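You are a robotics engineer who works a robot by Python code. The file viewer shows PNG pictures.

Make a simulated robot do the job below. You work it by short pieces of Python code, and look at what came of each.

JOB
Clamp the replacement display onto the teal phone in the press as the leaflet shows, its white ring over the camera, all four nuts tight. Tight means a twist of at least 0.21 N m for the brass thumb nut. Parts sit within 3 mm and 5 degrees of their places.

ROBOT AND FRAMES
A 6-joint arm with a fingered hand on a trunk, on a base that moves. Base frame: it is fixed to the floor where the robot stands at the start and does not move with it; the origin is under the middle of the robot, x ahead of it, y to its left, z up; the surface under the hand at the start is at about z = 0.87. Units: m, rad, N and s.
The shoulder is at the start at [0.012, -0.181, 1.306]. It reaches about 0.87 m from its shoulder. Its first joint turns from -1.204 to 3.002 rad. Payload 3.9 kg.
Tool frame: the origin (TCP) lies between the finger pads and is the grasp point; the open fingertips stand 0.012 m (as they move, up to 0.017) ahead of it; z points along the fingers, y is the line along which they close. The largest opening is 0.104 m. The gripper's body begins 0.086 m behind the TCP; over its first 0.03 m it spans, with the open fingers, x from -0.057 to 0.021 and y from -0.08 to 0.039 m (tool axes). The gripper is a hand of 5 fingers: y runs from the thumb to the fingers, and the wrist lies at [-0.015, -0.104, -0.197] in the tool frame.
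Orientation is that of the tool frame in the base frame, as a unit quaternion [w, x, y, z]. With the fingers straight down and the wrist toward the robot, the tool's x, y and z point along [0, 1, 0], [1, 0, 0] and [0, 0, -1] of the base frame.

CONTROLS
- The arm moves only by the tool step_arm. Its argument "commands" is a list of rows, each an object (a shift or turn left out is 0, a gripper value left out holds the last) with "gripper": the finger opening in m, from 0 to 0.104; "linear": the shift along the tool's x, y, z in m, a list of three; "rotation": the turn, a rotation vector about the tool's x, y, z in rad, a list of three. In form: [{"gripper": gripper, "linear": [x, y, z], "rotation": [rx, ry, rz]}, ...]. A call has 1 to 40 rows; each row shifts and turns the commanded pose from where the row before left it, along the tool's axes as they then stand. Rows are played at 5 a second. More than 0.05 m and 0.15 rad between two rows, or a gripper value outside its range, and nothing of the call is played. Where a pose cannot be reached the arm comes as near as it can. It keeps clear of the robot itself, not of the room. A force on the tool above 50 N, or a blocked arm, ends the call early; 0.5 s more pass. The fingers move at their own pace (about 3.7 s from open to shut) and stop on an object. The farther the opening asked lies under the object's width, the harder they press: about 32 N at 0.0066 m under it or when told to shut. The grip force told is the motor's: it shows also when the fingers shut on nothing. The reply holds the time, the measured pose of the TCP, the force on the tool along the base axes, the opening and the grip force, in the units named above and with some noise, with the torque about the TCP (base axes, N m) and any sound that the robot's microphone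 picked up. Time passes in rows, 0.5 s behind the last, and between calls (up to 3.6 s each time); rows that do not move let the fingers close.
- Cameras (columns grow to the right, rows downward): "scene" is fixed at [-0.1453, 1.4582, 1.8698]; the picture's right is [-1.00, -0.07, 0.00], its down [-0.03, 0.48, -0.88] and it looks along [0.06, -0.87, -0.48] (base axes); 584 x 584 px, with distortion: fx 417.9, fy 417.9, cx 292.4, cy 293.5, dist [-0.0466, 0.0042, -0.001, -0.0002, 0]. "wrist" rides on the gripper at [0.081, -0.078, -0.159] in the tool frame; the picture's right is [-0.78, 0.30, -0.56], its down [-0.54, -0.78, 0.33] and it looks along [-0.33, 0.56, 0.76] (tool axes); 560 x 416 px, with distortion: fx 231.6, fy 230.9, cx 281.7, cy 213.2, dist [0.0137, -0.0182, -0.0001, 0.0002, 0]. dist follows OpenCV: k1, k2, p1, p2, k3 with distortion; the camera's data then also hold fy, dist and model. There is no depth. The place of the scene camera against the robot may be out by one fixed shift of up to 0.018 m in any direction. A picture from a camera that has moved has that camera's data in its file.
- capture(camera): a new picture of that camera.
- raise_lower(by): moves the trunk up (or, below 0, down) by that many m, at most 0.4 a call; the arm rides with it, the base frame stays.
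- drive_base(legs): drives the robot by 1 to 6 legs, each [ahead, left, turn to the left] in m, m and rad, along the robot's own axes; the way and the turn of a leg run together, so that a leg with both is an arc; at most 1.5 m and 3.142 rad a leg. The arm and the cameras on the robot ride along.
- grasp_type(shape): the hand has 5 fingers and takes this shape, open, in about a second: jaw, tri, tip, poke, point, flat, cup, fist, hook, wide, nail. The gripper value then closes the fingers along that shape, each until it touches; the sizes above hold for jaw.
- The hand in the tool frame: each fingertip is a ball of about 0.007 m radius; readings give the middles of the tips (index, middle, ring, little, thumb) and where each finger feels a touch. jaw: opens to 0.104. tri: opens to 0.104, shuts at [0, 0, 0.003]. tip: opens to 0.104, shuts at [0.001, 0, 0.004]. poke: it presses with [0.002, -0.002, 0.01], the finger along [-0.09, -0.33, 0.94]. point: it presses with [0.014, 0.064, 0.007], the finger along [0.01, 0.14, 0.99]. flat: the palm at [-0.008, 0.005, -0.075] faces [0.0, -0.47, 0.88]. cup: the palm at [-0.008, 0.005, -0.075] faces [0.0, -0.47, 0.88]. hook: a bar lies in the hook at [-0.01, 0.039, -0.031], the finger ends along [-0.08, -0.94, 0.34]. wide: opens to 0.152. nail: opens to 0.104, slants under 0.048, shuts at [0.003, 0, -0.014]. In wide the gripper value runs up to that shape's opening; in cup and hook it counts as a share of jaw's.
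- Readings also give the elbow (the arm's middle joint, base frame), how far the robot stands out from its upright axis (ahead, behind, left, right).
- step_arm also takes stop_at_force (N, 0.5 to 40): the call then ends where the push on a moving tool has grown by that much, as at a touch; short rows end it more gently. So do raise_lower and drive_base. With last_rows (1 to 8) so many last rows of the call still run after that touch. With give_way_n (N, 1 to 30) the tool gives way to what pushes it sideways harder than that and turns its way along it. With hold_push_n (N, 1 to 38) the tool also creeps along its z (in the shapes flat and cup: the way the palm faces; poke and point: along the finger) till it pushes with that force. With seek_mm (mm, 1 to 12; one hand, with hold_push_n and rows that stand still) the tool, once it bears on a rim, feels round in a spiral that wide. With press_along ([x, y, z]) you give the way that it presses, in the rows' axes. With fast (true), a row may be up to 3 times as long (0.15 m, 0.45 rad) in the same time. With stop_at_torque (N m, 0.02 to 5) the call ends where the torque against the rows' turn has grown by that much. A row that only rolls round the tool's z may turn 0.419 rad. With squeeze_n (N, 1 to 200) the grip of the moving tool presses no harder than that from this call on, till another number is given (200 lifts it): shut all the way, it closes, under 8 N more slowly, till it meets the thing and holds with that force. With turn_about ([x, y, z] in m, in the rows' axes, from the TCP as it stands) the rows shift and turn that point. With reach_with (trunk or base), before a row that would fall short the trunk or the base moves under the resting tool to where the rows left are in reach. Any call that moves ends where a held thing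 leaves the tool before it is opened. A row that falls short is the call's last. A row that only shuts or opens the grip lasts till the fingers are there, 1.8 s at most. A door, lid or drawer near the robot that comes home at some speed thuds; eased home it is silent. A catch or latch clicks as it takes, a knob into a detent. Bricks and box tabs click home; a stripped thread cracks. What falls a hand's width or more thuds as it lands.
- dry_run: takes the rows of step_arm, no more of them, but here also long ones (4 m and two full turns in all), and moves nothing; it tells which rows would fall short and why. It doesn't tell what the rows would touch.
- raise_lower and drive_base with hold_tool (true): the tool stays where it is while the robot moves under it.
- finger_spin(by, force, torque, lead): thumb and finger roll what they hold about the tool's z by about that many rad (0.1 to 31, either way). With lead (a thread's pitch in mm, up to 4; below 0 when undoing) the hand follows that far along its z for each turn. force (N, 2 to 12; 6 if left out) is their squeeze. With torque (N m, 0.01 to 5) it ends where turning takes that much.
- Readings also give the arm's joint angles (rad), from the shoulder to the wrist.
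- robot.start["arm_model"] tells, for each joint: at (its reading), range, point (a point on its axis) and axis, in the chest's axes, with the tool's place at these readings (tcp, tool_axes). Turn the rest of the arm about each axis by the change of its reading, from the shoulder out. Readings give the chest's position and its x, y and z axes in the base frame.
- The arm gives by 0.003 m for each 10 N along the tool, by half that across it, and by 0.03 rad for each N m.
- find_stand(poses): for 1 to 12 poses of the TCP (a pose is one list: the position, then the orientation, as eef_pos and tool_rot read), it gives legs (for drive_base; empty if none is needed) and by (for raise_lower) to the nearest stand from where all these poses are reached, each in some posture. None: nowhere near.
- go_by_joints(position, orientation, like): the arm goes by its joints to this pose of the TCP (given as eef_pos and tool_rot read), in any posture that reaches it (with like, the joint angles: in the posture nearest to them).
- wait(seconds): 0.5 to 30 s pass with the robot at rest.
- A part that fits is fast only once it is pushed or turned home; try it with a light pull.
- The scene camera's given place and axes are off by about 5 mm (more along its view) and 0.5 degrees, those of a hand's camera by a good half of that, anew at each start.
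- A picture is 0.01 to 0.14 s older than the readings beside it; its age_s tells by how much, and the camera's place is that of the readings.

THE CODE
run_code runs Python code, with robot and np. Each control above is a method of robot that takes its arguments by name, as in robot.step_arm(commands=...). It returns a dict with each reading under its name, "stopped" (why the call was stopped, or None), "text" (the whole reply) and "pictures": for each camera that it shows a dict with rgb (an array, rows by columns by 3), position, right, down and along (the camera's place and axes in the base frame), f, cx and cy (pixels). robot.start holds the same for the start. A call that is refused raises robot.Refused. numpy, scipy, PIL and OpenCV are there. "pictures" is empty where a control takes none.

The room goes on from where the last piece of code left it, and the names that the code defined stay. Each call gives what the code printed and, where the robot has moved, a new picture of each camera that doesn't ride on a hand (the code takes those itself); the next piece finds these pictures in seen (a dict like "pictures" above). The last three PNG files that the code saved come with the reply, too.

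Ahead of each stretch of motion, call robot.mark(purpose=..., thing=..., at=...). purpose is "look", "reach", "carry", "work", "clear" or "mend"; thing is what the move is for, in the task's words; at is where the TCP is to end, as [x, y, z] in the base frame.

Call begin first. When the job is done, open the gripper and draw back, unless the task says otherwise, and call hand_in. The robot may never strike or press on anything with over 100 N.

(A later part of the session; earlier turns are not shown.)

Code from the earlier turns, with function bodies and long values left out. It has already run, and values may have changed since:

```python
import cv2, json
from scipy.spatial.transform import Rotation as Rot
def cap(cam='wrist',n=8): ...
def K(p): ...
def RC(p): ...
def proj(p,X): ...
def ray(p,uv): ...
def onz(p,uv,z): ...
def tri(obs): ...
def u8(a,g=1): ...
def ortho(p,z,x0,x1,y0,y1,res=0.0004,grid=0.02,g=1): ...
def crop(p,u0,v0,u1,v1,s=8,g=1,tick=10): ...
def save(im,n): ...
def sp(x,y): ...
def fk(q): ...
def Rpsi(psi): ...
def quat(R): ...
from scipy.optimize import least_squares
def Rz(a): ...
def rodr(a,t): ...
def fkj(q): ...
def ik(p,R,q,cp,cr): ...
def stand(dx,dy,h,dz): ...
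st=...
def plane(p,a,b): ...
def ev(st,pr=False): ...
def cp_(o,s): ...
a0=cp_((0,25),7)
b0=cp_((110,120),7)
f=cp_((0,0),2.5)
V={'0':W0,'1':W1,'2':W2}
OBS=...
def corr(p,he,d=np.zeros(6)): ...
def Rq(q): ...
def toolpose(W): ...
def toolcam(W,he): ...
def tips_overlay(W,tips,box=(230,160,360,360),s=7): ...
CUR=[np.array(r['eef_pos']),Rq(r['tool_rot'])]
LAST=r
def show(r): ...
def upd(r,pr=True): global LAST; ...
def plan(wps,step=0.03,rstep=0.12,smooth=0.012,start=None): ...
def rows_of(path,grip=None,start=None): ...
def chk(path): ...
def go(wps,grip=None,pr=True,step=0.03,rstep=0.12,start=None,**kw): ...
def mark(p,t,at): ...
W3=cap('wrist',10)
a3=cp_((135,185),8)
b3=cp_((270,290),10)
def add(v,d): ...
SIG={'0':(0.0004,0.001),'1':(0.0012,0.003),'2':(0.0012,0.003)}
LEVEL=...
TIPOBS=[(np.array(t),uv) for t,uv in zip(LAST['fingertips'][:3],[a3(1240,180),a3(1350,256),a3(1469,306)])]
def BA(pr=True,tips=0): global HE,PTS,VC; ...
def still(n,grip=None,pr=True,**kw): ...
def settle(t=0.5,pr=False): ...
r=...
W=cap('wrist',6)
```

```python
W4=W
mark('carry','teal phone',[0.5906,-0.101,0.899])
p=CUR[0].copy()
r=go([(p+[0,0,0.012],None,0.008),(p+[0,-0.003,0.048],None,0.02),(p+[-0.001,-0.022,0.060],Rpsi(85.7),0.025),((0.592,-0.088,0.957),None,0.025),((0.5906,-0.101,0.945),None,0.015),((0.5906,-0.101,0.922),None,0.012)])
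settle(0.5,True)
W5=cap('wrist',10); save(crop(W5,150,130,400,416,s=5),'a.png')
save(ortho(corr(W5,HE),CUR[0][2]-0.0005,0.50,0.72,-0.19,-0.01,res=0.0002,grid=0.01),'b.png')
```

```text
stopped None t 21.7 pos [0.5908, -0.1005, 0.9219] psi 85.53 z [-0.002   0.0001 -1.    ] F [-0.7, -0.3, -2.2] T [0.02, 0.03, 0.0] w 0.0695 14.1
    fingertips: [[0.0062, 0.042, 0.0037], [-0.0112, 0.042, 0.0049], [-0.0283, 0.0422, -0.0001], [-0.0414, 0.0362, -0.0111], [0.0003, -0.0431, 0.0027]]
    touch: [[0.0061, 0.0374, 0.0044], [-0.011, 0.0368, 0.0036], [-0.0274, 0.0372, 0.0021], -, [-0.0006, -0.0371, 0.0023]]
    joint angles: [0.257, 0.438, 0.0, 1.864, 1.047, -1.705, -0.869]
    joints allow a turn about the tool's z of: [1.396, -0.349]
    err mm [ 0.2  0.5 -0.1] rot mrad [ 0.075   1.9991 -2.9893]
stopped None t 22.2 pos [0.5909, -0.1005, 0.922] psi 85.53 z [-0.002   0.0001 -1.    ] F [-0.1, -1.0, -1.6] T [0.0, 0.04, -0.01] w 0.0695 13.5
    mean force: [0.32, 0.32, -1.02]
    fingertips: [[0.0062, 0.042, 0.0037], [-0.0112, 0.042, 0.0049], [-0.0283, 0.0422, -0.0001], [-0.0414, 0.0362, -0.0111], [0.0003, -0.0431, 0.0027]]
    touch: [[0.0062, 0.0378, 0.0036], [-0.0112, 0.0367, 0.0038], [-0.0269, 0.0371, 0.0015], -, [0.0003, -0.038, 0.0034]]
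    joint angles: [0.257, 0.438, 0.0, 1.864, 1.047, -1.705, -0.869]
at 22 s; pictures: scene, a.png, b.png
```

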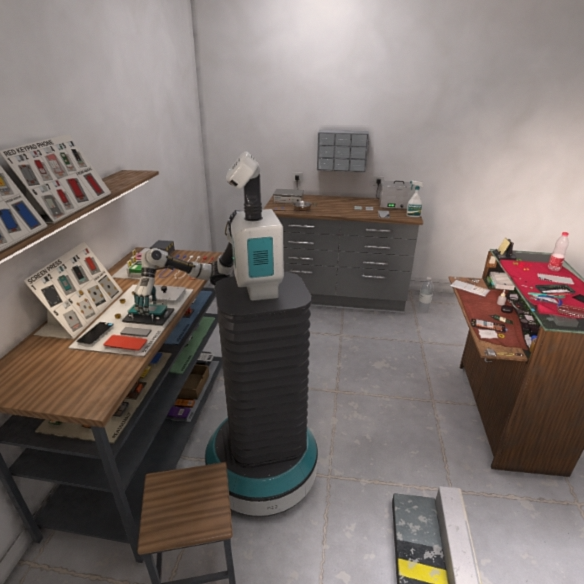

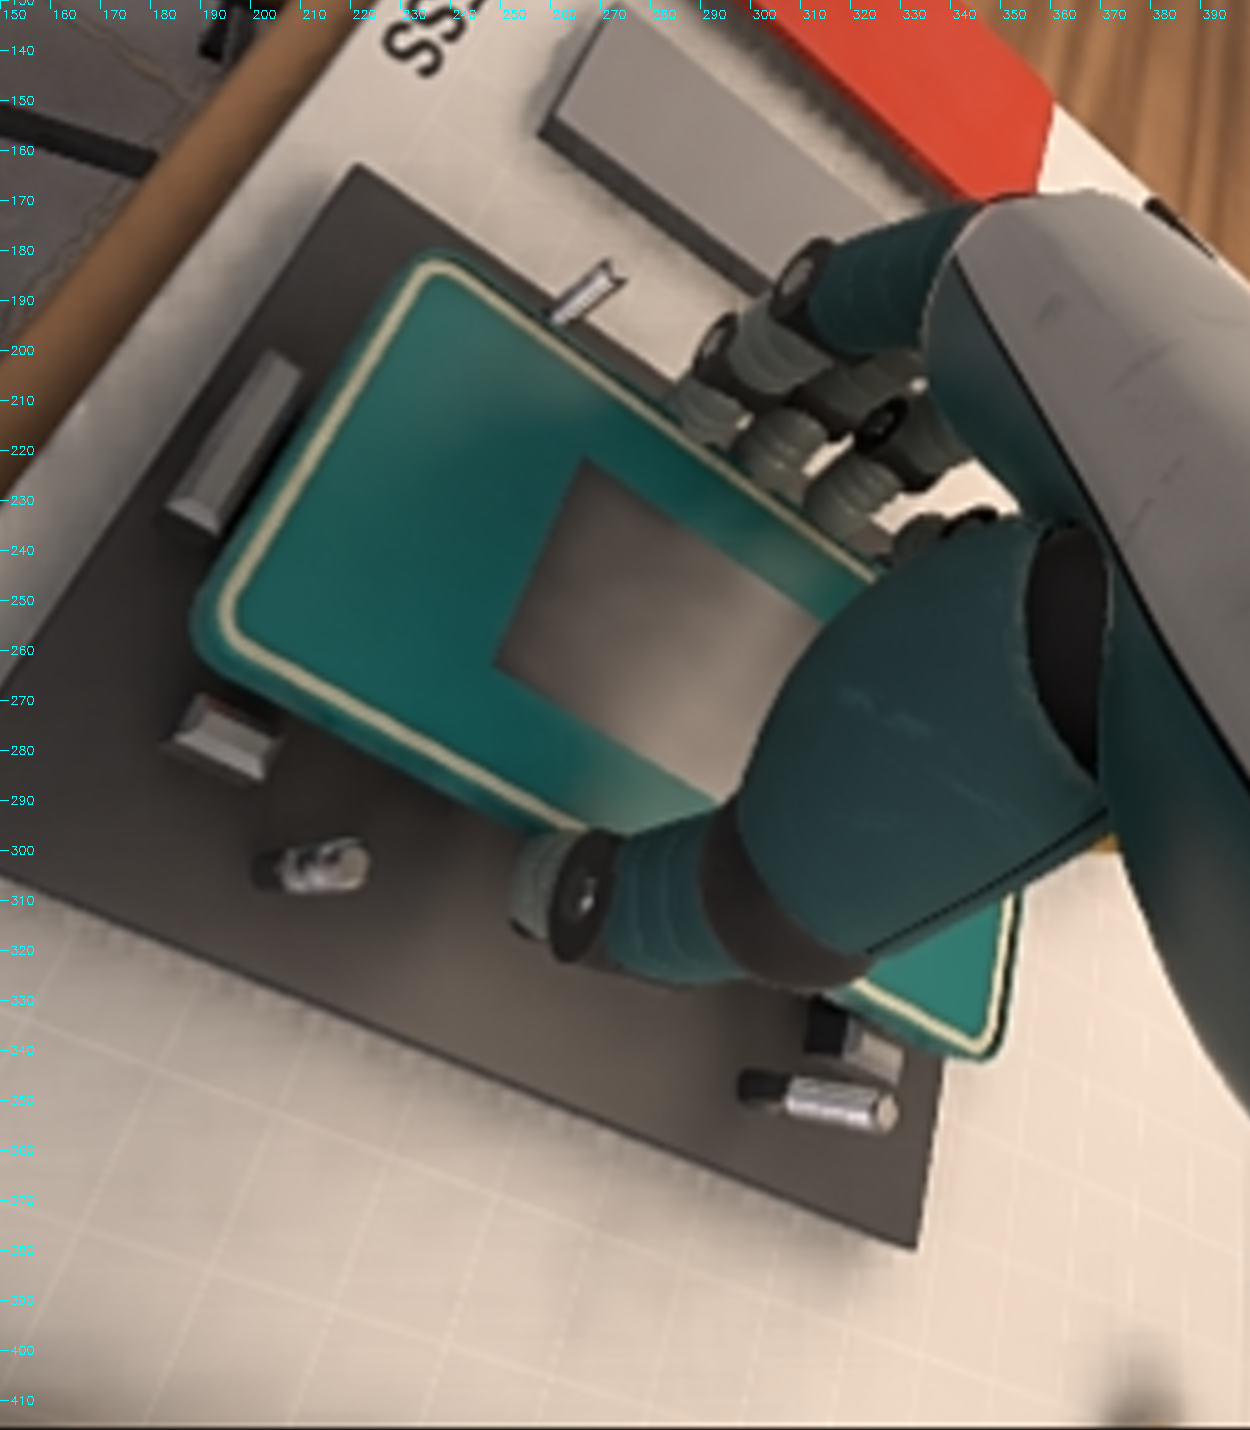

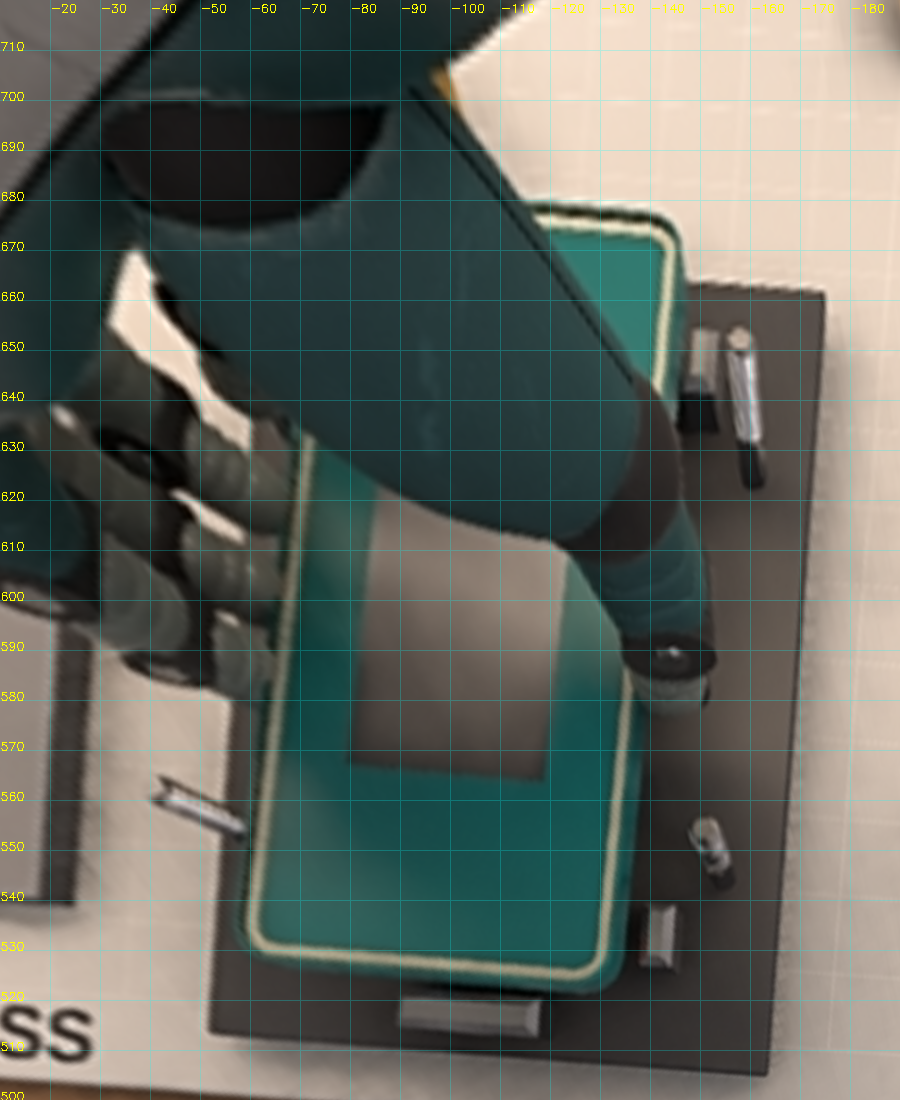

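```python
from scipy.ndimage import map_coordinates, gaussian_filter1d
a4=cp_((130,130),5); a5=cp_((150,130),5)
V['4']=W4;V['5']=W5
add('4',{'sNL':a4(448,1076),'sFL':a4(1088,1326),'gNL':a4(183,1128),'bNL':a4(51,782),'bFL':a4(1124,1245),'ring':a4(1324,1119),'blue':a4(1258,1061)})
add('5',{'bNL':a5(357,162),'sNR':a5(352,865),'sFR':a5(885,1112),'bFR':a5(917,1249),'sNL':a5(619,271)})
add('0',{'sFR':b0(959,456),'bFR':b0(1013,433)})
BA(tips=2)
def edgepts(p,segs,pose,rad=3,sp=0.003):
    # segs: (A,B,kind) in the object frame; kind 'r' ridge, '+'/'-' step sign toward the left normal, 'c' colour step
    R=Rot.from_rotvec(pose[3:6]).as_matrix(); out=[]
    for si,(A,B,kind) in enumerate(segs):
        A=np.array(A,float);B=np.array(B,float); n=max(2,int(np.linalg.norm(B-A)/sp))
        for t in np.linspace(0,1,n):
            X=R@(A+(B-A)*t)+pose[:3]; u=proj(p,[X,X+R@(B-A)*0.01]); d=u[1]-u[0]; d/=np.linalg.norm(d)+1e-12; nn=np.array([d[1],-d[0]]); u=u[0]
            if not(4<u[0]<555 and 4<u[1]<411) or HM[int(u[1]),int(u[0])]: continue
            s=np.arange(-rad-1,rad+1.01,0.1); G=u+s[:,None,None]*nn+np.array([-1,0,1])[None,:,None]*d
            pr=np.stack([cv2.remap(p['rgb'][...,c].astype(np.float32),G[...,0].astype(np.float32),G[...,1].astype(np.float32),cv2.INTER_CUBIC).mean(1) for c in range(3)],1)
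            g=gaussian_filter1d(pr,4,axis=0,order=1)*10
            sc={'r':gaussian_filter1d(pr[:,0],7),'+':g.mean(1),'-':-g.mean(1),'c':np.linalg.norm(g,axis=1),'R':g[:,0]-g[:,1],'r+':g[:,0],'r-':-g[:,0]}[kind][10:-10]
            i=sc.argmax()
            if 0<i<len(sc)-1 and sc[i]-sc.min()>3: out.append((si,t,u+s[10+i]*nn,nn))
    return out
def fit(views,segf,x0,free,prior=None,rads=(4,2,1.5),pts=None,draw=None):
    x=np.array(x0,float)
    for rad in rads:
        E=[edgepts(p,segf(x),x,rad) for p in views]
        def fun(z):
            y=x.copy(); y[free]=z; S=segf(y); R=Rot.from_rotvec(y[3:6]).as_matrix(); o=[]
            for p,e in zip(views,E):
                if not e: continue
                X=np.array([np.array(S[si][0])*(1-t)+np.array(S[si][1])*t for si,t,_,_ in e])@R.T+y[:3]
                o.append(((proj(p,X)-[k[2] for k in e])*[k[3] for k in e]).sum(1)/0.25)
            for p,X,uv in (pts or []): o.append((proj(p,R@np.array(X)+y[:3])[0]-uv)/0.15)
            for i,m,sg in (prior or []): o.append([(y[i]-m)/sg])
            return np.concatenate(o)
        s=least_squares(fun,x[free],x_scale=0.001,loss='cauchy',f_scale=1.5); x[free]=s.x
    sd=np.sqrt(np.diag(np.linalg.pinv(s.jac.T@s.jac)))
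    print('fit',x[:3],'deg',np.degrees(x[3:6]),x[6:],'sd',np.round(sd*1000,2),'med',round(float(np.median(np.abs(s.fun)))*.25,3),[len(e) for e in E])
    if draw:
        ims=[]
        for p,e in zip(views,E):
            U=np.array([k[2] for k in e]); lo=np.floor(U.min(0))-8; hi=U.max(0)+8; sc=900/(hi-lo).max(); im=crop(p,*lo,*hi,s=sc,tick=0,g=.7)
            for u in U: cv2.circle(im,tuple(((u-lo)*sc).astype(int)),2,(255,0,255),-1)
            R=Rot.from_rotvec(x[3:6]).as_matrix()
            for A,B,_ in segf(x): cv2.polylines(im,[((proj(p,np.linspace(A,B,9)@R.T+x[:3])-lo)*sc).astype(np.int32)],False,(0,255,0),1)
            o=np.zeros((901,901,3),np.uint8); o[:im.shape[0],:im.shape[1]]=im; ims.append(o)
        save(np.hstack(ims[-2:]),draw)
    return x
def rect(l,w,kinds='rrrr',c=0.011,z=(0,0,0,0)):
    # near, right, far, left; counter-clockwise from above
    return [((-l,w-c,z[0]),(-l,-w+c,z[0]),kinds[0]),((-l+c,-w,z[1]),(l-c,-w,z[1]),kinds[1]),((l,-w+c,z[2]),(l,w-c,z[2]),kinds[2]),((l-c,w,z[3]),(-l+c,w,z[3]),kinds[3])]
HM=np.zeros((416,560),np.uint8)
cv2.fillPoly(HM,[np.array([(245,340),(245,295),(285,288),(296,262),(318,240),(335,228),(300,205),(290,200),(308,175),(345,165),(375,165),(420,197),(512,260),(560,255),(560,416),(425,416),(380,345),(366,302),(325,327),(290,338)],np.int32)],1)
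phs=lambda x: rect(x[6],x[7])
xp=fit([VC['0'],VC['2'],VC['3']],phs,[0.6165,0.0293,0.8968,0,0,np.radians(-4.5),0.078,0.0345],[0,1,2,5,6,7])
x4=fit([VC['4']],phs,xp,[0,1,2,3,4,5])
x0=xp.copy(); x0[:3]=[0.607,-0.102,0.921]
x5=fit([VC['5']],phs,x0,[0,1,2,3,4,5],draw='a.png')
st=np.array([PTS[k] for k in ['sNL','sFL','sNR','sFR']]); PC=st.mean(0); print(PC, np.degrees(np.arctan2(*(st[1]+st[3]-st[0]-st[2])[[1,0]])),np.degrees(np.arctan2(*(st[0]+st[1]-st[2]-st[3])[[1,0]]))-90,(PTS['bNL']+PTS['bFR'])/2)
```

```text
HE [-2.8985  0.2704  0.1217  4.6352  1.926  -0.8982] sd [0.9115 0.722  1.2421 2.0206 1.8019 2.3661] cost 68.60804075123292
[[-0.07 -0.04 -0.25  1.75  0.1  -0.47]
 [-1.14 -0.36  0.41  1.69 -0.79  1.16]
 [-1.42  0.85  0.52 -0.11 -1.03  0.78]
 [-0.38  0.4  -0.55 -2.    0.56 -0.06]
 [ 0.23 -0.19  0.38  0.15 -0.07  0.5 ]
 [ 0.33 -0.16  0.17  0.38 -0.47 -0.29]]
tips [-0.8865 -0.9311 -0.6031 -0.7203 -1.5044 -1.5339]
battNL [0.5784 0.0523 0.8954] [0.7 0.7 1.7] {'0': 0.14, '1': 0.23, '2': 0.12, '3': 0.14}
battFL [0.6439 0.0469 0.8954] [0.8 0.8 1.7] {'0': 0.06, '1': 0.21, '2': 0.04, '3': 0.07}
battFR [0.6405 0.0072 0.8955] [0.8 0.7 1.7] {'0': 0.16, '1': 0.23, '2': 0.07}
battNR [0.5752 0.0122 0.8955] [0.6 0.6 1.7] {'0': 0.21, '1': 0.35, '2': 0.11, '3': 0.17}
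orange [0.6714 0.0246 0.8954] [0.9 0.8 1.7] {'0': 0.23, '1': 0.09, '2': 0.16}
cam [0.6889 0.0235 0.8954] [0.9 0.9 1.7] {'0': 0.09, '1': 0.02, '2': 0.07}
nut1 [ 0.7396 -0.0754  0.8944] [1.2 0.9 1.8] {'0': 0.19, '1': 0.09, '2': 0.08, '3': 0.06}
sNL [ 0.5632 -0.0439  0.9241] [0.6 0.6 1.6] {'0': 0.1, '1': 0.19, '2': 0.38, '3': 0.21, '4': 0.32, '5': 0.12}
sFL [ 0.6596 -0.0515  0.9239] [0.8 0.7 1.6] {'0': 0.09, '1': 1.03, '2': 0.04, '3': 0.29, '4': 0.09}
sNR [ 0.5545 -0.1523  0.9241] [0.7 0.6 1.6] {'0': 0.1, '1': 0.26, '5': 0.07}
bNL [ 0.5175 -0.0267  0.889 ] [0.5 0.5 1.6] {'0': 0.27, '1': 0.62, '2': 0.39, '3': 0.19, '4': 0.1, '5': 0.27}
bFL [ 0.7066 -0.0413  0.8891] [1.  0.8 1.6] {'0': 0.2, '1': 0.12, '3': 0.22, '4': 0.24}
matFL [0.8492 0.1611 0.8776] [1.9 1.6 2. ] {'0': 0.2, '2': 0.13, '1': 0.12}
matNL [0.5192 0.1864 0.8775] [0.8 1.3 2. ] {'1': 0.09, '2': 0.18, '3': 0.23}
gNL [ 0.545  -0.0553  0.9023] [0.6 0.5 1.6] {'0': 0.59, '1': 0.84, '2': 0.27, '3': 0.22, '4': 0.24}
gFL [ 0.6754 -0.0655  0.9024] [0.9 0.8 1.6] {'0': 0.36, '1': 0.72, '2': 0.13, '3': 0.18}
gNR [ 0.5389 -0.1383  0.9023] [0.7 0.6 1.6] {'0': 0.15, '1': 0.14}
hNL [ 0.5549 -0.2404  0.8935] [1.1 0.8 2.2] {'0': 0.07, '1': 0.05}
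hFL [ 0.6517 -0.2484  0.8934] [1.6 1.  2.2] {'0': 0.16, '1': 0.1}
ring [ 0.7656 -0.0092  0.8886] [2.  1.  2.1] {'3': 0.13, '0': 0.17, '4': 0.21}
blue [ 0.7425 -0.0037  0.8894] [2.  1.  2.2] {'3': 0.07, '0': 0.25, '4': 0.14}
sFR [ 0.6509 -0.1598  0.924 ] [0.9 0.7 1.6] {'5': 0.06, '0': 0.13}
bFR [ 0.6959 -0.1769  0.8891] [1.1 0.9 1.6] {'5': 0.13, '0': 0.31}
fit [0.621  0.0288 0.8953] deg [ 0.      0.     -4.5045] [0.083  0.0352] sd [0.18 0.11 0.3  0.53 0.14 0.04] med 0.097 [126, 112, 68]
fit [0.6211 0.0277 0.8933] deg [ 0.705   0.245  -5.1031] [0.083  0.0352] sd [0.12 0.15 0.35 6.07 4.4  1.45] med 0.087 [76]
Traceback (most recent call last):
  File "code20", line 59, in <module>
    x5=fit([VC['5']],phs,x0,[0,1,2,3,4,5],draw='a.png')
  File "code20", line 37, in fit
    s=least_squares(fun,x[free],x_scale=0.001,loss='cauchy',f_scale=1.5); x[free]=s.x
  File "code20", line 36, in fun
    return np.concatenate(o)
           ~~~~~~~~~~~~~~^^^
ValueError: need at least one array to concatenate
at 22 s; pictures: none, as the robot has not moved
```

```python
import inspect
def edgepts(p,segs,pose,rad=3,sp=0.003):
    R=Rot.from_rotvec(pose[3:6]).as_matrix(); out=[]; rgb=p['rgb'].astype(np.float32)
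    for si,(A,B,kind) in enumerate(segs):
        A=np.array(A,float);B=np.array(B,float); n=max(2,int(np.linalg.norm(B-A)/sp))
        if kind=='x': continue
        for t in np.linspace(0,1,n):
            X=R@(A+(B-A)*t)+pose[:3]; u=proj(p,[X,X+R@(B-A)*0.01]); d=u[1]-u[0]; d/=np.linalg.norm(d)+1e-12; nn=np.array([d[1],-d[0]]); u=u[0]
            if not(4<u[0]<555 and 4<u[1]<411) or p.get('HM',HM)[int(u[1]),int(u[0])]: continue
            s=np.arange(-rad-3,rad+3.01,0.1); G=(u+s[:,None,None]*nn+np.array([-1,0,1])[None,:,None]*d).astype(np.float32)
            pr=cv2.remap(rgb,G[...,0],G[...,1],cv2.INTER_CUBIC).mean(1)
            g=gaussian_filter1d(pr,5,axis=0,order=1)*10
            r0=gaussian_filter1d(pr[:,0],6)
            sc={'r':r0-np.maximum(np.roll(r0,14),np.roll(r0,-14))*0.3-0.35*(np.roll(r0,14)+np.roll(r0,-14)),'+':g.mean(1),'-':-g.mean(1),'c':np.linalg.norm(g,axis=1),'R':g[:,0]-g[:,1],'p':g[:,0],'m':-g[:,0],'g':-g[:,1]}[kind][30:-30]
            i=sc.argmax()
            if 0<i<len(sc)-1 and sc[i]>4: out.append((si,t,u+s[30+i]*nn,nn))
    return out
xp=fit([VC['0'],VC['2'],VC['3']],phs,[0.617,0.0293,0.8954,0,0,np.radians(-4.5),0.078,0.035],[0,1,2,5,6,7],rads=(1.2,1),draw='b.png')
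x4=fit([VC['4']],phs,xp,[0,1,2,3,4,5],rads=(2.5,1.5,1))
x0=xp.copy(); x0[:3]=[0.607,-0.102,0.919]; x0[4]=0.03
x5=fit([VC['5']],phs,x0,[0,1,2,3,4,5],rads=(3,1.5,1),draw='a.png')
def press():
    st=np.array([PTS[k] for k in ['sNL','sFL','sNR','sFR']]); PC=st.mean(0); a=(np.degrees(np.arctan2(*(st[1]+st[3]-st[0]-st[2])[[1,0]])),np.degrees(np.arctan2(*(st[0]+st[1]-st[2]-st[3])[[1,0]]))-90)
    print('press',PC,a,(PTS['bNL']+PTS['bFR'])/2); return PC,np.mean(a)
PC,PA=press()
```

```text
fit [0.6165 0.0291 0.8956] deg [ 0.      0.     -4.5074] [0.0786 0.0351] sd [0.13 0.1  0.28 0.57 0.09 0.04] med 0.09 [122, 115, 66]
fit [0.6165 0.0275 0.8949] deg [-0.2923  0.1318 -5.1844] [0.0786 0.0351] sd [0.11 0.14 0.31 5.24 4.29 1.5 ] med 0.028 [72]
fit [ 0.6068 -0.103   0.9188] deg [ 0.3195  2.482  -5.1784] [0.0786 0.0351] sd [0.11 0.14 0.32 5.12 4.15 1.56] med 0.093 [71]
press [ 0.6071 -0.1019  0.924 ] (np.float64(-4.485794602530623), np.float64(-4.601029321790747)) [ 0.6067 -0.1018  0.8891]
at 22 s; pictures: b.png, a.png
```

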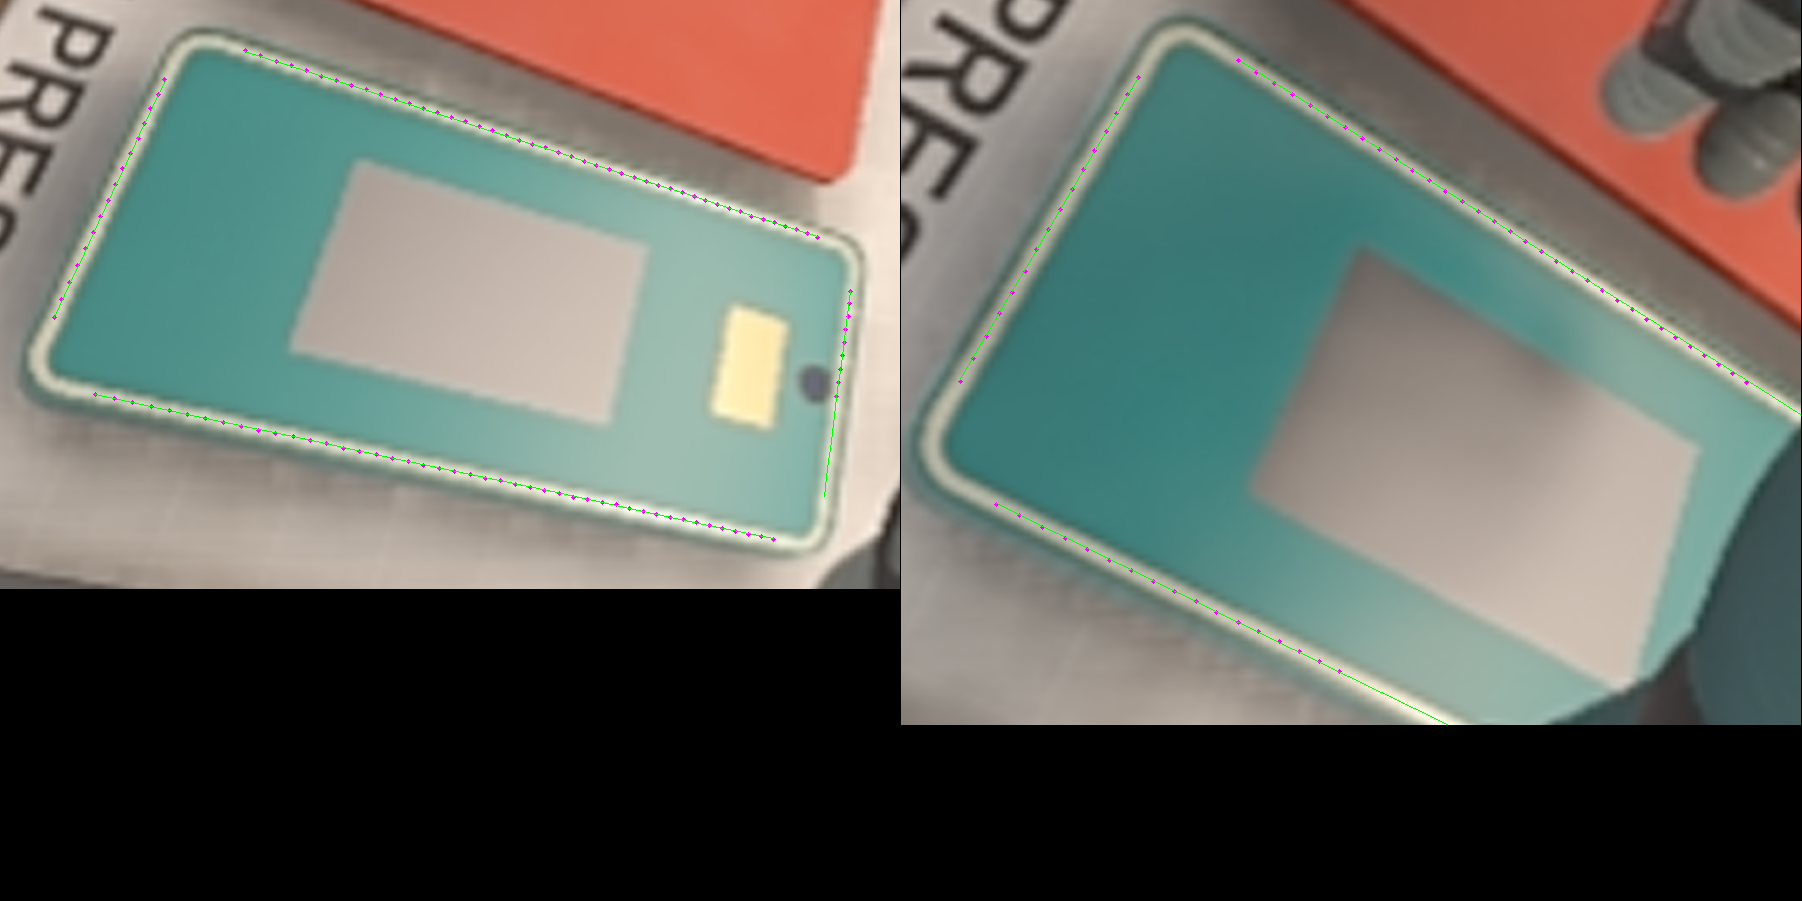

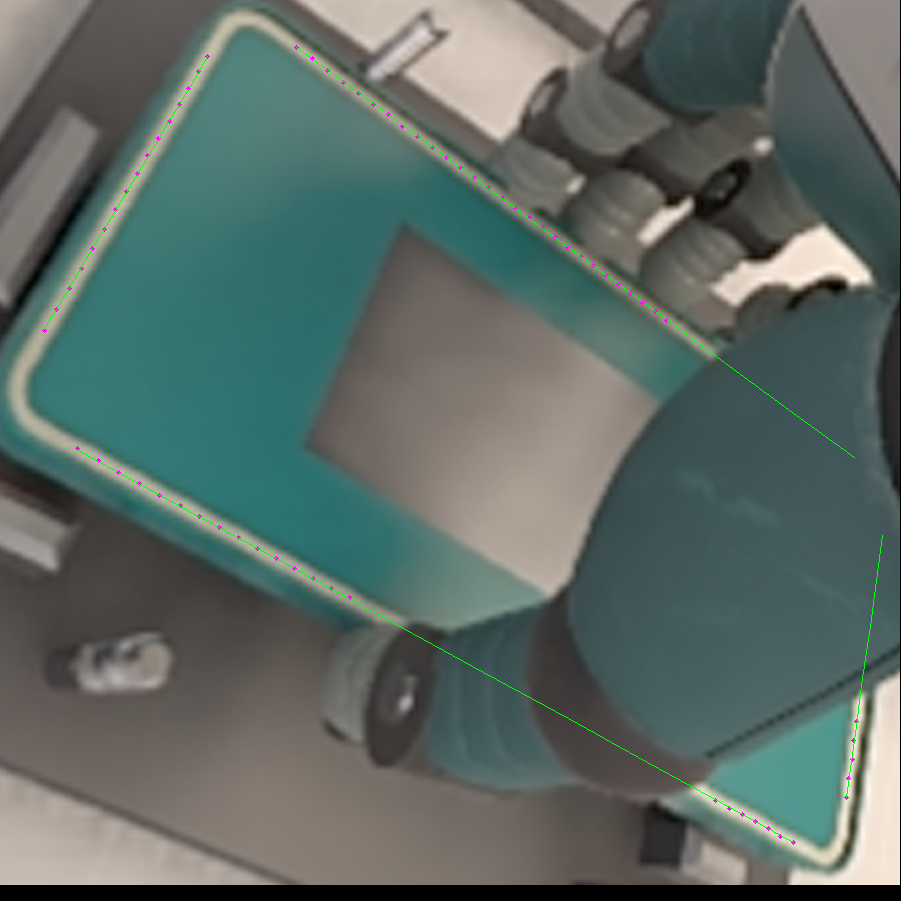

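```python
def target(x,c,yaw):
    dR=Rz(np.radians(yaw)-x[5]); p=dR@(CUR[0]-x[:3]); return np.array([c[0]+p[0],c[1]+p[1]]),dR@CUR[1]
xy,R=target(x5,(0.607,-0.1019),-4.5); print(xy)
mark('carry','teal phone',[*xy,0.900])
r=go([((*xy,0.917),R,0.004),((*xy,0.905),None,0.004),((*xy,0.8985),None,0.0015)],stop_at_force=4)
settle(0.5,True)
W6=cap('wrist',8); save(crop(W6,150,130,400,416,s=5),'a.png')
x0=xp.copy(); x0[:3]=[0.607,-0.102,CUR[0][2]-0.002]
x6=fit([corr(W6,HE)],phs,x0,[0,1,2,3,4,5],rads=(3,1.5,1))
```

```text
[ 0.591  -0.0996]
stopped stopped in row 6: the force on the tool changed by as much as was asked; the commanded pose now lies on the row's line, as far along as the tool got t 23.9 pos [0.5909, -0.0989, 0.9083] psi 85.99 z [-0.006   0.0002 -1.    ] F [0.4, -0.4, -1.3] T [0.02, 0.04, -0.01] w 0.0694 14.6
    fingertips: [[0.0064, 0.0412, 0.0044], [-0.0112, 0.042, 0.0049], [-0.028, 0.0409, 0.0002], [-0.0413, 0.0372, -0.0109], [0.0003, -0.0431, 0.0027]]
    touch: [[0.0059, 0.0367, 0.0045], [-0.0113, 0.0371, 0.0049], [-0.0266, 0.0362, 0.0041], -, [-0.0009, -0.0384, 0.0033]]
    joint angles: [0.253, 0.419, 0.0, 1.834, 1.028, -1.696, -0.906]
    joints allow a turn about the tool's z of: [1.396, -0.524]
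    stopped in row 6: the force on the tool changed by as much as was asked; the commanded pose now lies on the row's line, as far along as the tool got
    err mm [-0.1284  0.7162  9.8   ] rot mrad [ 0.1404  3.9994 -3.8439]
stopped None t 24.4 pos [0.591, -0.0989, 0.9084] psi 85.99 z [-0.006   0.0002 -1.    ] F [-1.3, -0.7, -0.9] T [0.0, 0.02, -0.03] w 0.0694 14.2
    mean force: [-0.28, -0.62, -1.52]
    fingertips: [[0.0064, 0.0412, 0.0044], [-0.0112, 0.042, 0.0049], [-0.028, 0.0409, 0.0002], [-0.0413, 0.0372, -0.0109], [0.0003, -0.0431, 0.0027]]
    touch: [[0.006, 0.0375, 0.0044], [-0.0106, 0.0368, 0.0041], [-0.0273, 0.0354, 0.0044], -, [0.0003, -0.0377, 0.0033]]
    joint angles: [0.253, 0.419, 0.0, 1.834, 1.028, -1.696, -0.906]
fit [ 0.6057 -0.1042  0.9132] deg [-4.5015  4.4231 -5.0267] [0.0786 0.0351] sd [0.17 0.23 0.51 6.96 5.37 2.26] med 0.1 [68]
at 24 s; pictures: scene, a.png
```

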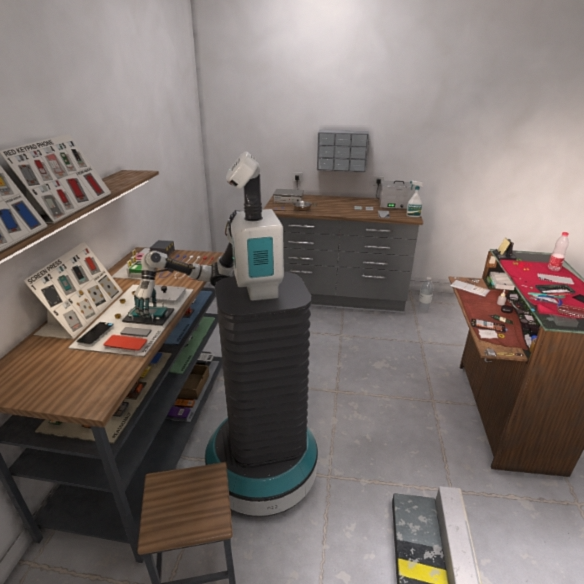

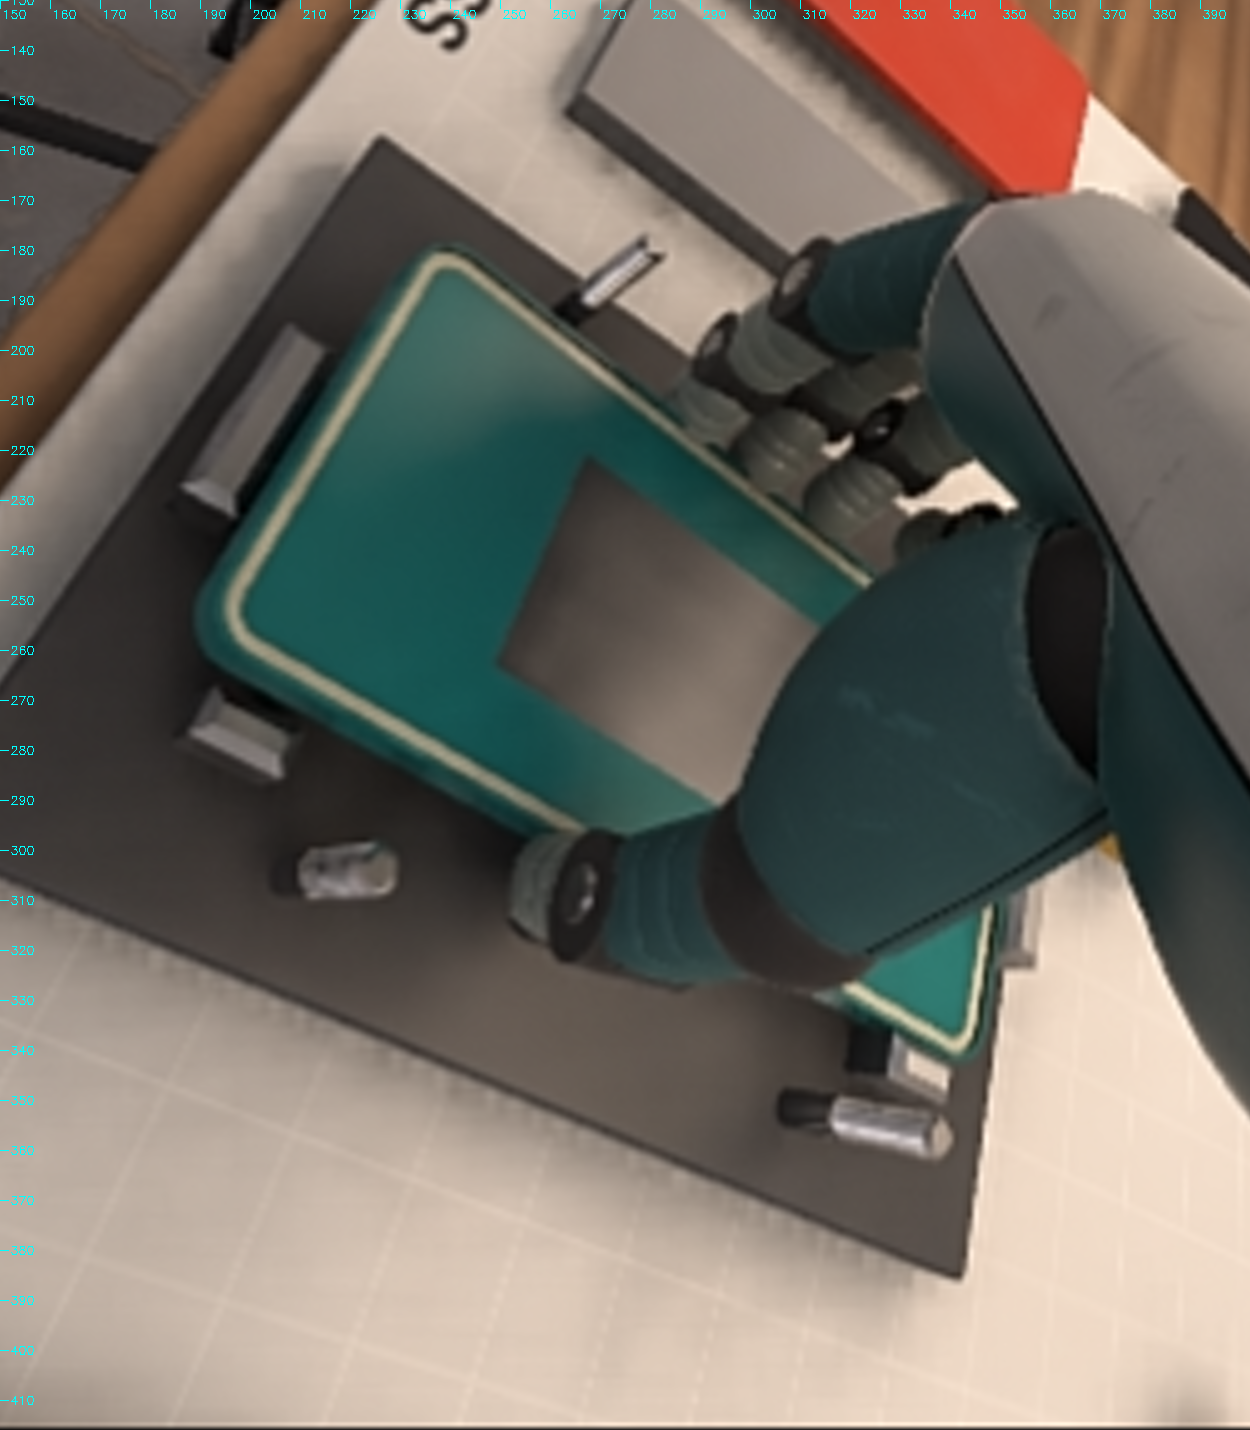

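```python
V['6']=W6
add('6',{'bNL':a5(381,133),'sNR':a5(380,871),'sFR':a5(939,1137),'bFR':a5(963,1279)})
BA(tips=2,pr=False); PC,PA=press()
x0=x5.copy(); x0[:3]=[0.607,-0.1012,0.905]; x0[4]=0.08; x0[5]=np.radians(-4.7)
x6=fit([VC['6']],phs,x0,[0,1,2,3,4,5],rads=(3,1.5,1),draw='a.png')
# press frame pictures
def portho(p,z,box,res=0.0001,g=0.7,c=None,yaw=None):
    c=PC if c is None else c; yaw=PA if yaw is None else yaw
    Rr=Rz(np.radians(yaw)); o=dict(p); o['position']=Rr.T@(p['position']-[c[0],c[1],0]); o['right'],o['down'],o['along']=RC(p)@Rr
    return ortho(o,z,*box,res=res,grid=0.005 if res<0.00016 else 0.01,g=g)
save(portho(VC['4'],0.9023,(-0.1,-0.04,-0.03,0.07),res=0.00007),'b.png')
save(portho(VC['6'],0.9023,(-0.1,-0.04,-0.07,0.03),res=0.00007),'c.png')
```

```text
HE [-2.9969  0.1367 -0.1456  6.0335  1.478  -2.1573] sd [0.9098 0.7168 1.2342 1.8507 1.7586 2.1383] cost 71.93221609486226
[[-0.09 -0.05 -0.32  1.84  0.18 -0.37]
 [-1.22 -0.12  0.36  1.43 -0.78  1.22]
 [-1.38  0.91  0.48 -0.2  -0.91  0.76]
 [-0.42  0.43 -0.6  -2.24  0.63 -0.15]
 [ 0.18 -0.15  0.35  0.05 -0.02  0.48]
 [ 0.21  0.    0.03 -0.13 -0.12 -0.43]
 [ 0.17 -0.25  0.22  0.76 -0.55  0.14]]
tips [-0.9033 -1.1171 -0.6279 -0.9387 -1.5427 -1.7791]
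press [ 0.6066 -0.1021  0.9242] (np.float64(-4.586999960951654), np.float64(-4.707527256530597)) [ 0.6061 -0.102   0.8893]
fit [ 0.6069 -0.1014  0.9053] deg [ 0.5996  5.3551 -4.9138] [0.0786 0.0351] sd [0.12 0.13 0.31 4.76 3.77 1.59] med 0.013 [71]
at 24 s; pictures: a.png, b.png, c.png
```

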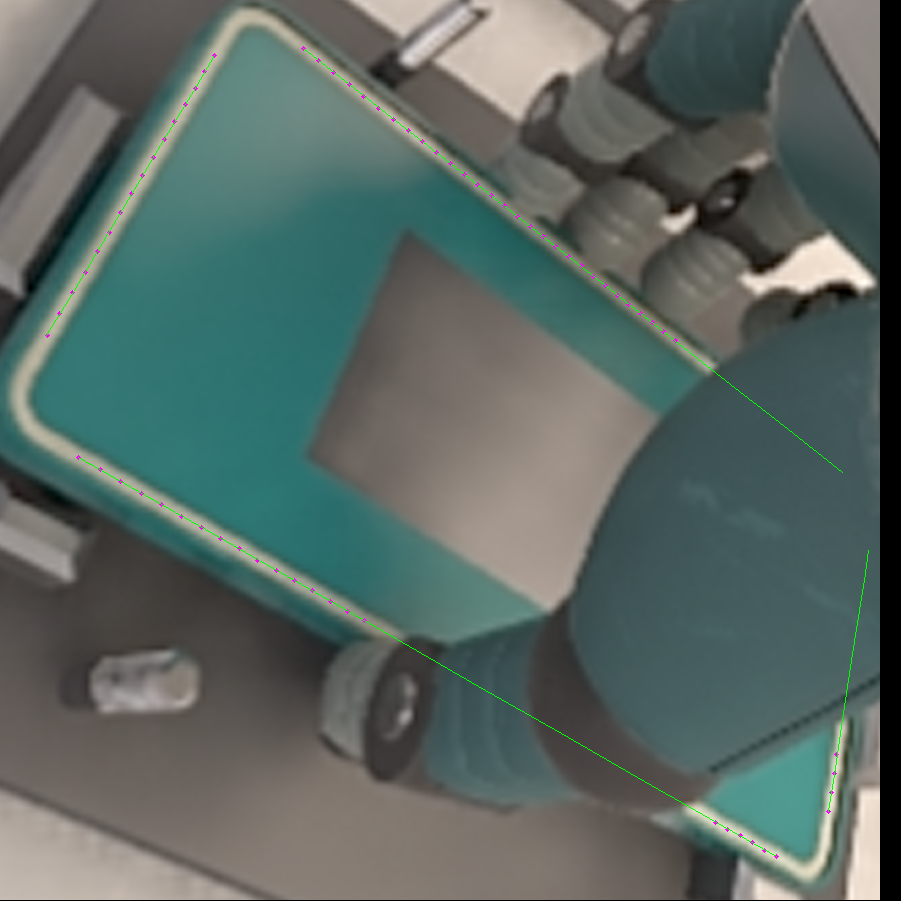

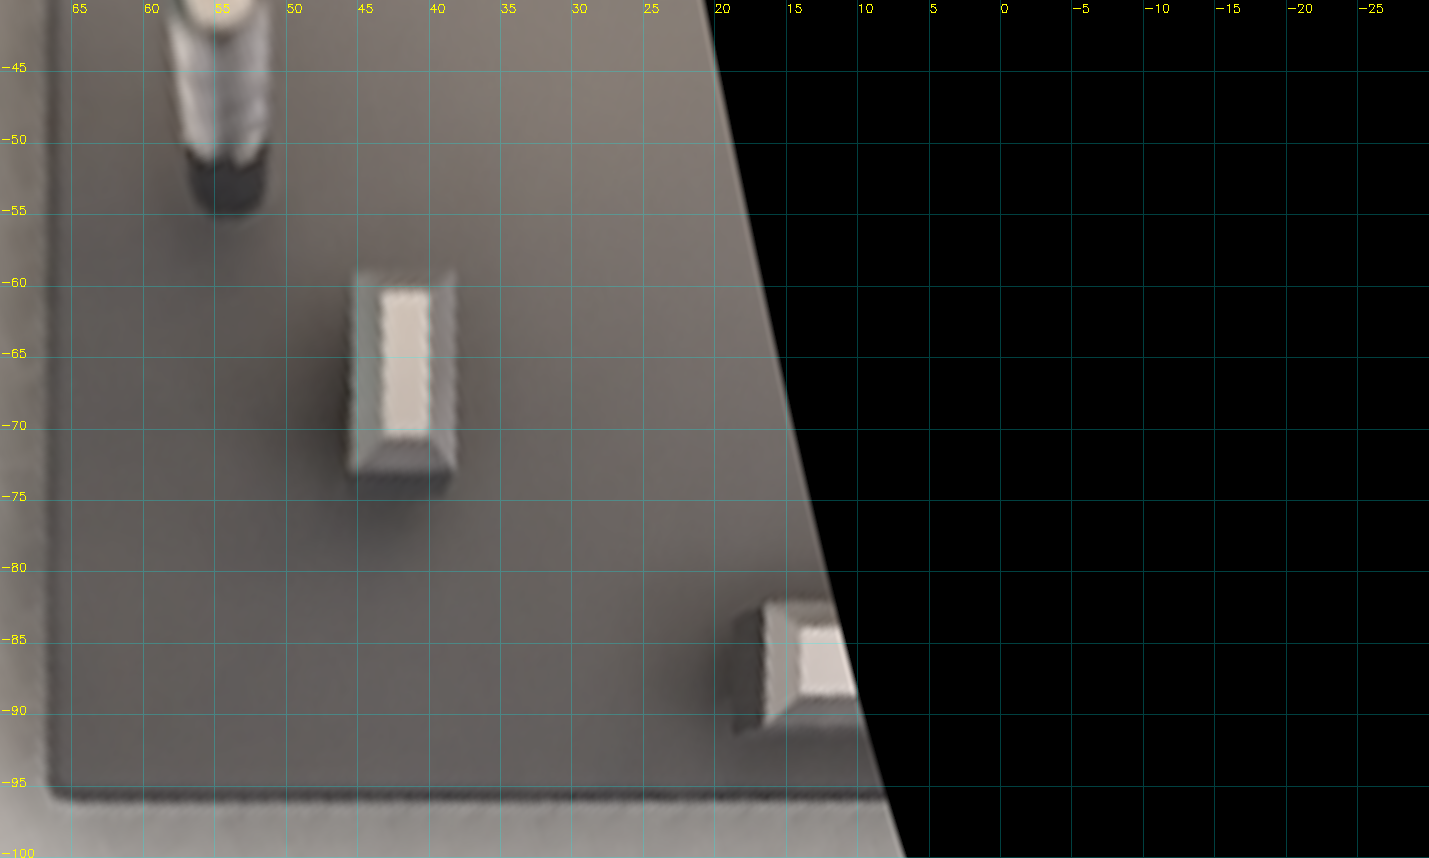

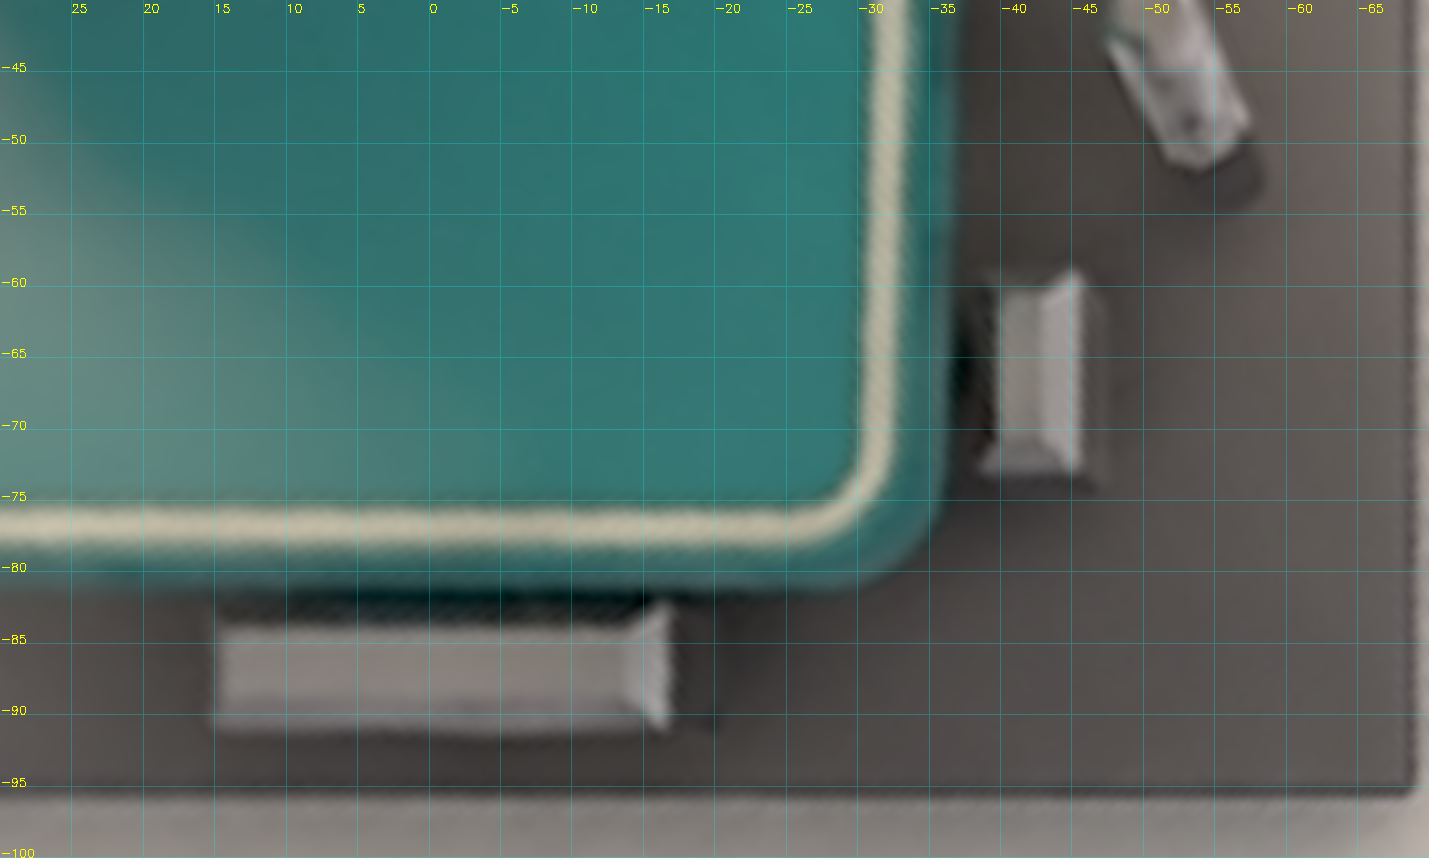

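```python
xy,R=target(x6,(0.6068,-0.1020),-4.63); print(xy)
mark('carry','teal phone',[*xy,0.900])
r=go([((*xy,0.9065),R,0.002),((*xy,0.8995),None,0.0015)],stop_at_force=5)
settle(0.5,True)
W7=cap('wrist',8); save(crop(W7,150,130,400,416,s=5),'a.png')
x0=xp.copy(); x0[:3]=[0.6065,-0.102,CUR[0][2]-0.003]
x7=fit([corr(W7,HE)],phs,x0,[0,1,2,3,4,5],rads=(3,1.5,1),draw='b.png')
```

```text
[ 0.5909 -0.0995]
stopped None t 26.2 pos [0.5905, -0.099, 0.902] psi 86.45 z [ 0.0021  0.0039 -1.    ] F [-2.3, -0.7, 3.8] T [0.1, -0.04, 0.03] w 0.0694 13.4
    fingertips: [[0.0064, 0.0412, 0.0044], [-0.0112, 0.042, 0.0049], [-0.027, 0.0404, -0.0002], [-0.0416, 0.0347, -0.0099], [0.0003, -0.0431, 0.0027]]
    touch: [[0.0063, 0.0377, 0.0039], [-0.0106, 0.0391, 0.0079], [-0.0268, 0.0362, 0.002], -, [0.0003, -0.0376, 0.0026]]
    joint angles: [0.244, 0.414, 0.0, 1.819, 1.021, -1.679, -0.935]
    joints allow a turn about the tool's z of: [1.396, -0.524]
    err mm [-0.4345  0.5345  2.5   ] rot mrad [ 3.7598 -8.1279  3.0958]
stopped None t 26.8 pos [0.5905, -0.099, 0.902] psi 86.45 z [ 0.0041  0.0039 -1.    ] F [-1.7, -1.2, 2.9] T [0.07, -0.04, -0.03] w 0.0693 14.4
    mean force: [-2.05, -1.13, 2.75]
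    fingertips: [[0.0064, 0.0412, 0.0044], [-0.0112, 0.042, 0.0049], [-0.027, 0.0404, -0.0002], [-0.0416, 0.0347, -0.0099], [0.0003, -0.0431, 0.0027]]
    touch: [[0.0055, 0.0369, 0.004], [-0.0102, 0.0393, 0.0079], [-0.0274, 0.0351, 0.0022], -, [0.0008, -0.0386, 0.0029]]
    joint angles: [0.244, 0.414, 0.0, 1.819, 1.023, -1.677, -0.935]
fit [ 0.6067 -0.1024  0.8983] deg [ 0.1545  1.4699 -4.7346] [0.0786 0.0351] sd [0.11 0.14 0.31 5.05 4.17 1.55] med 0.01 [72]
at 27 s; pictures: scene, a.png, b.png
```

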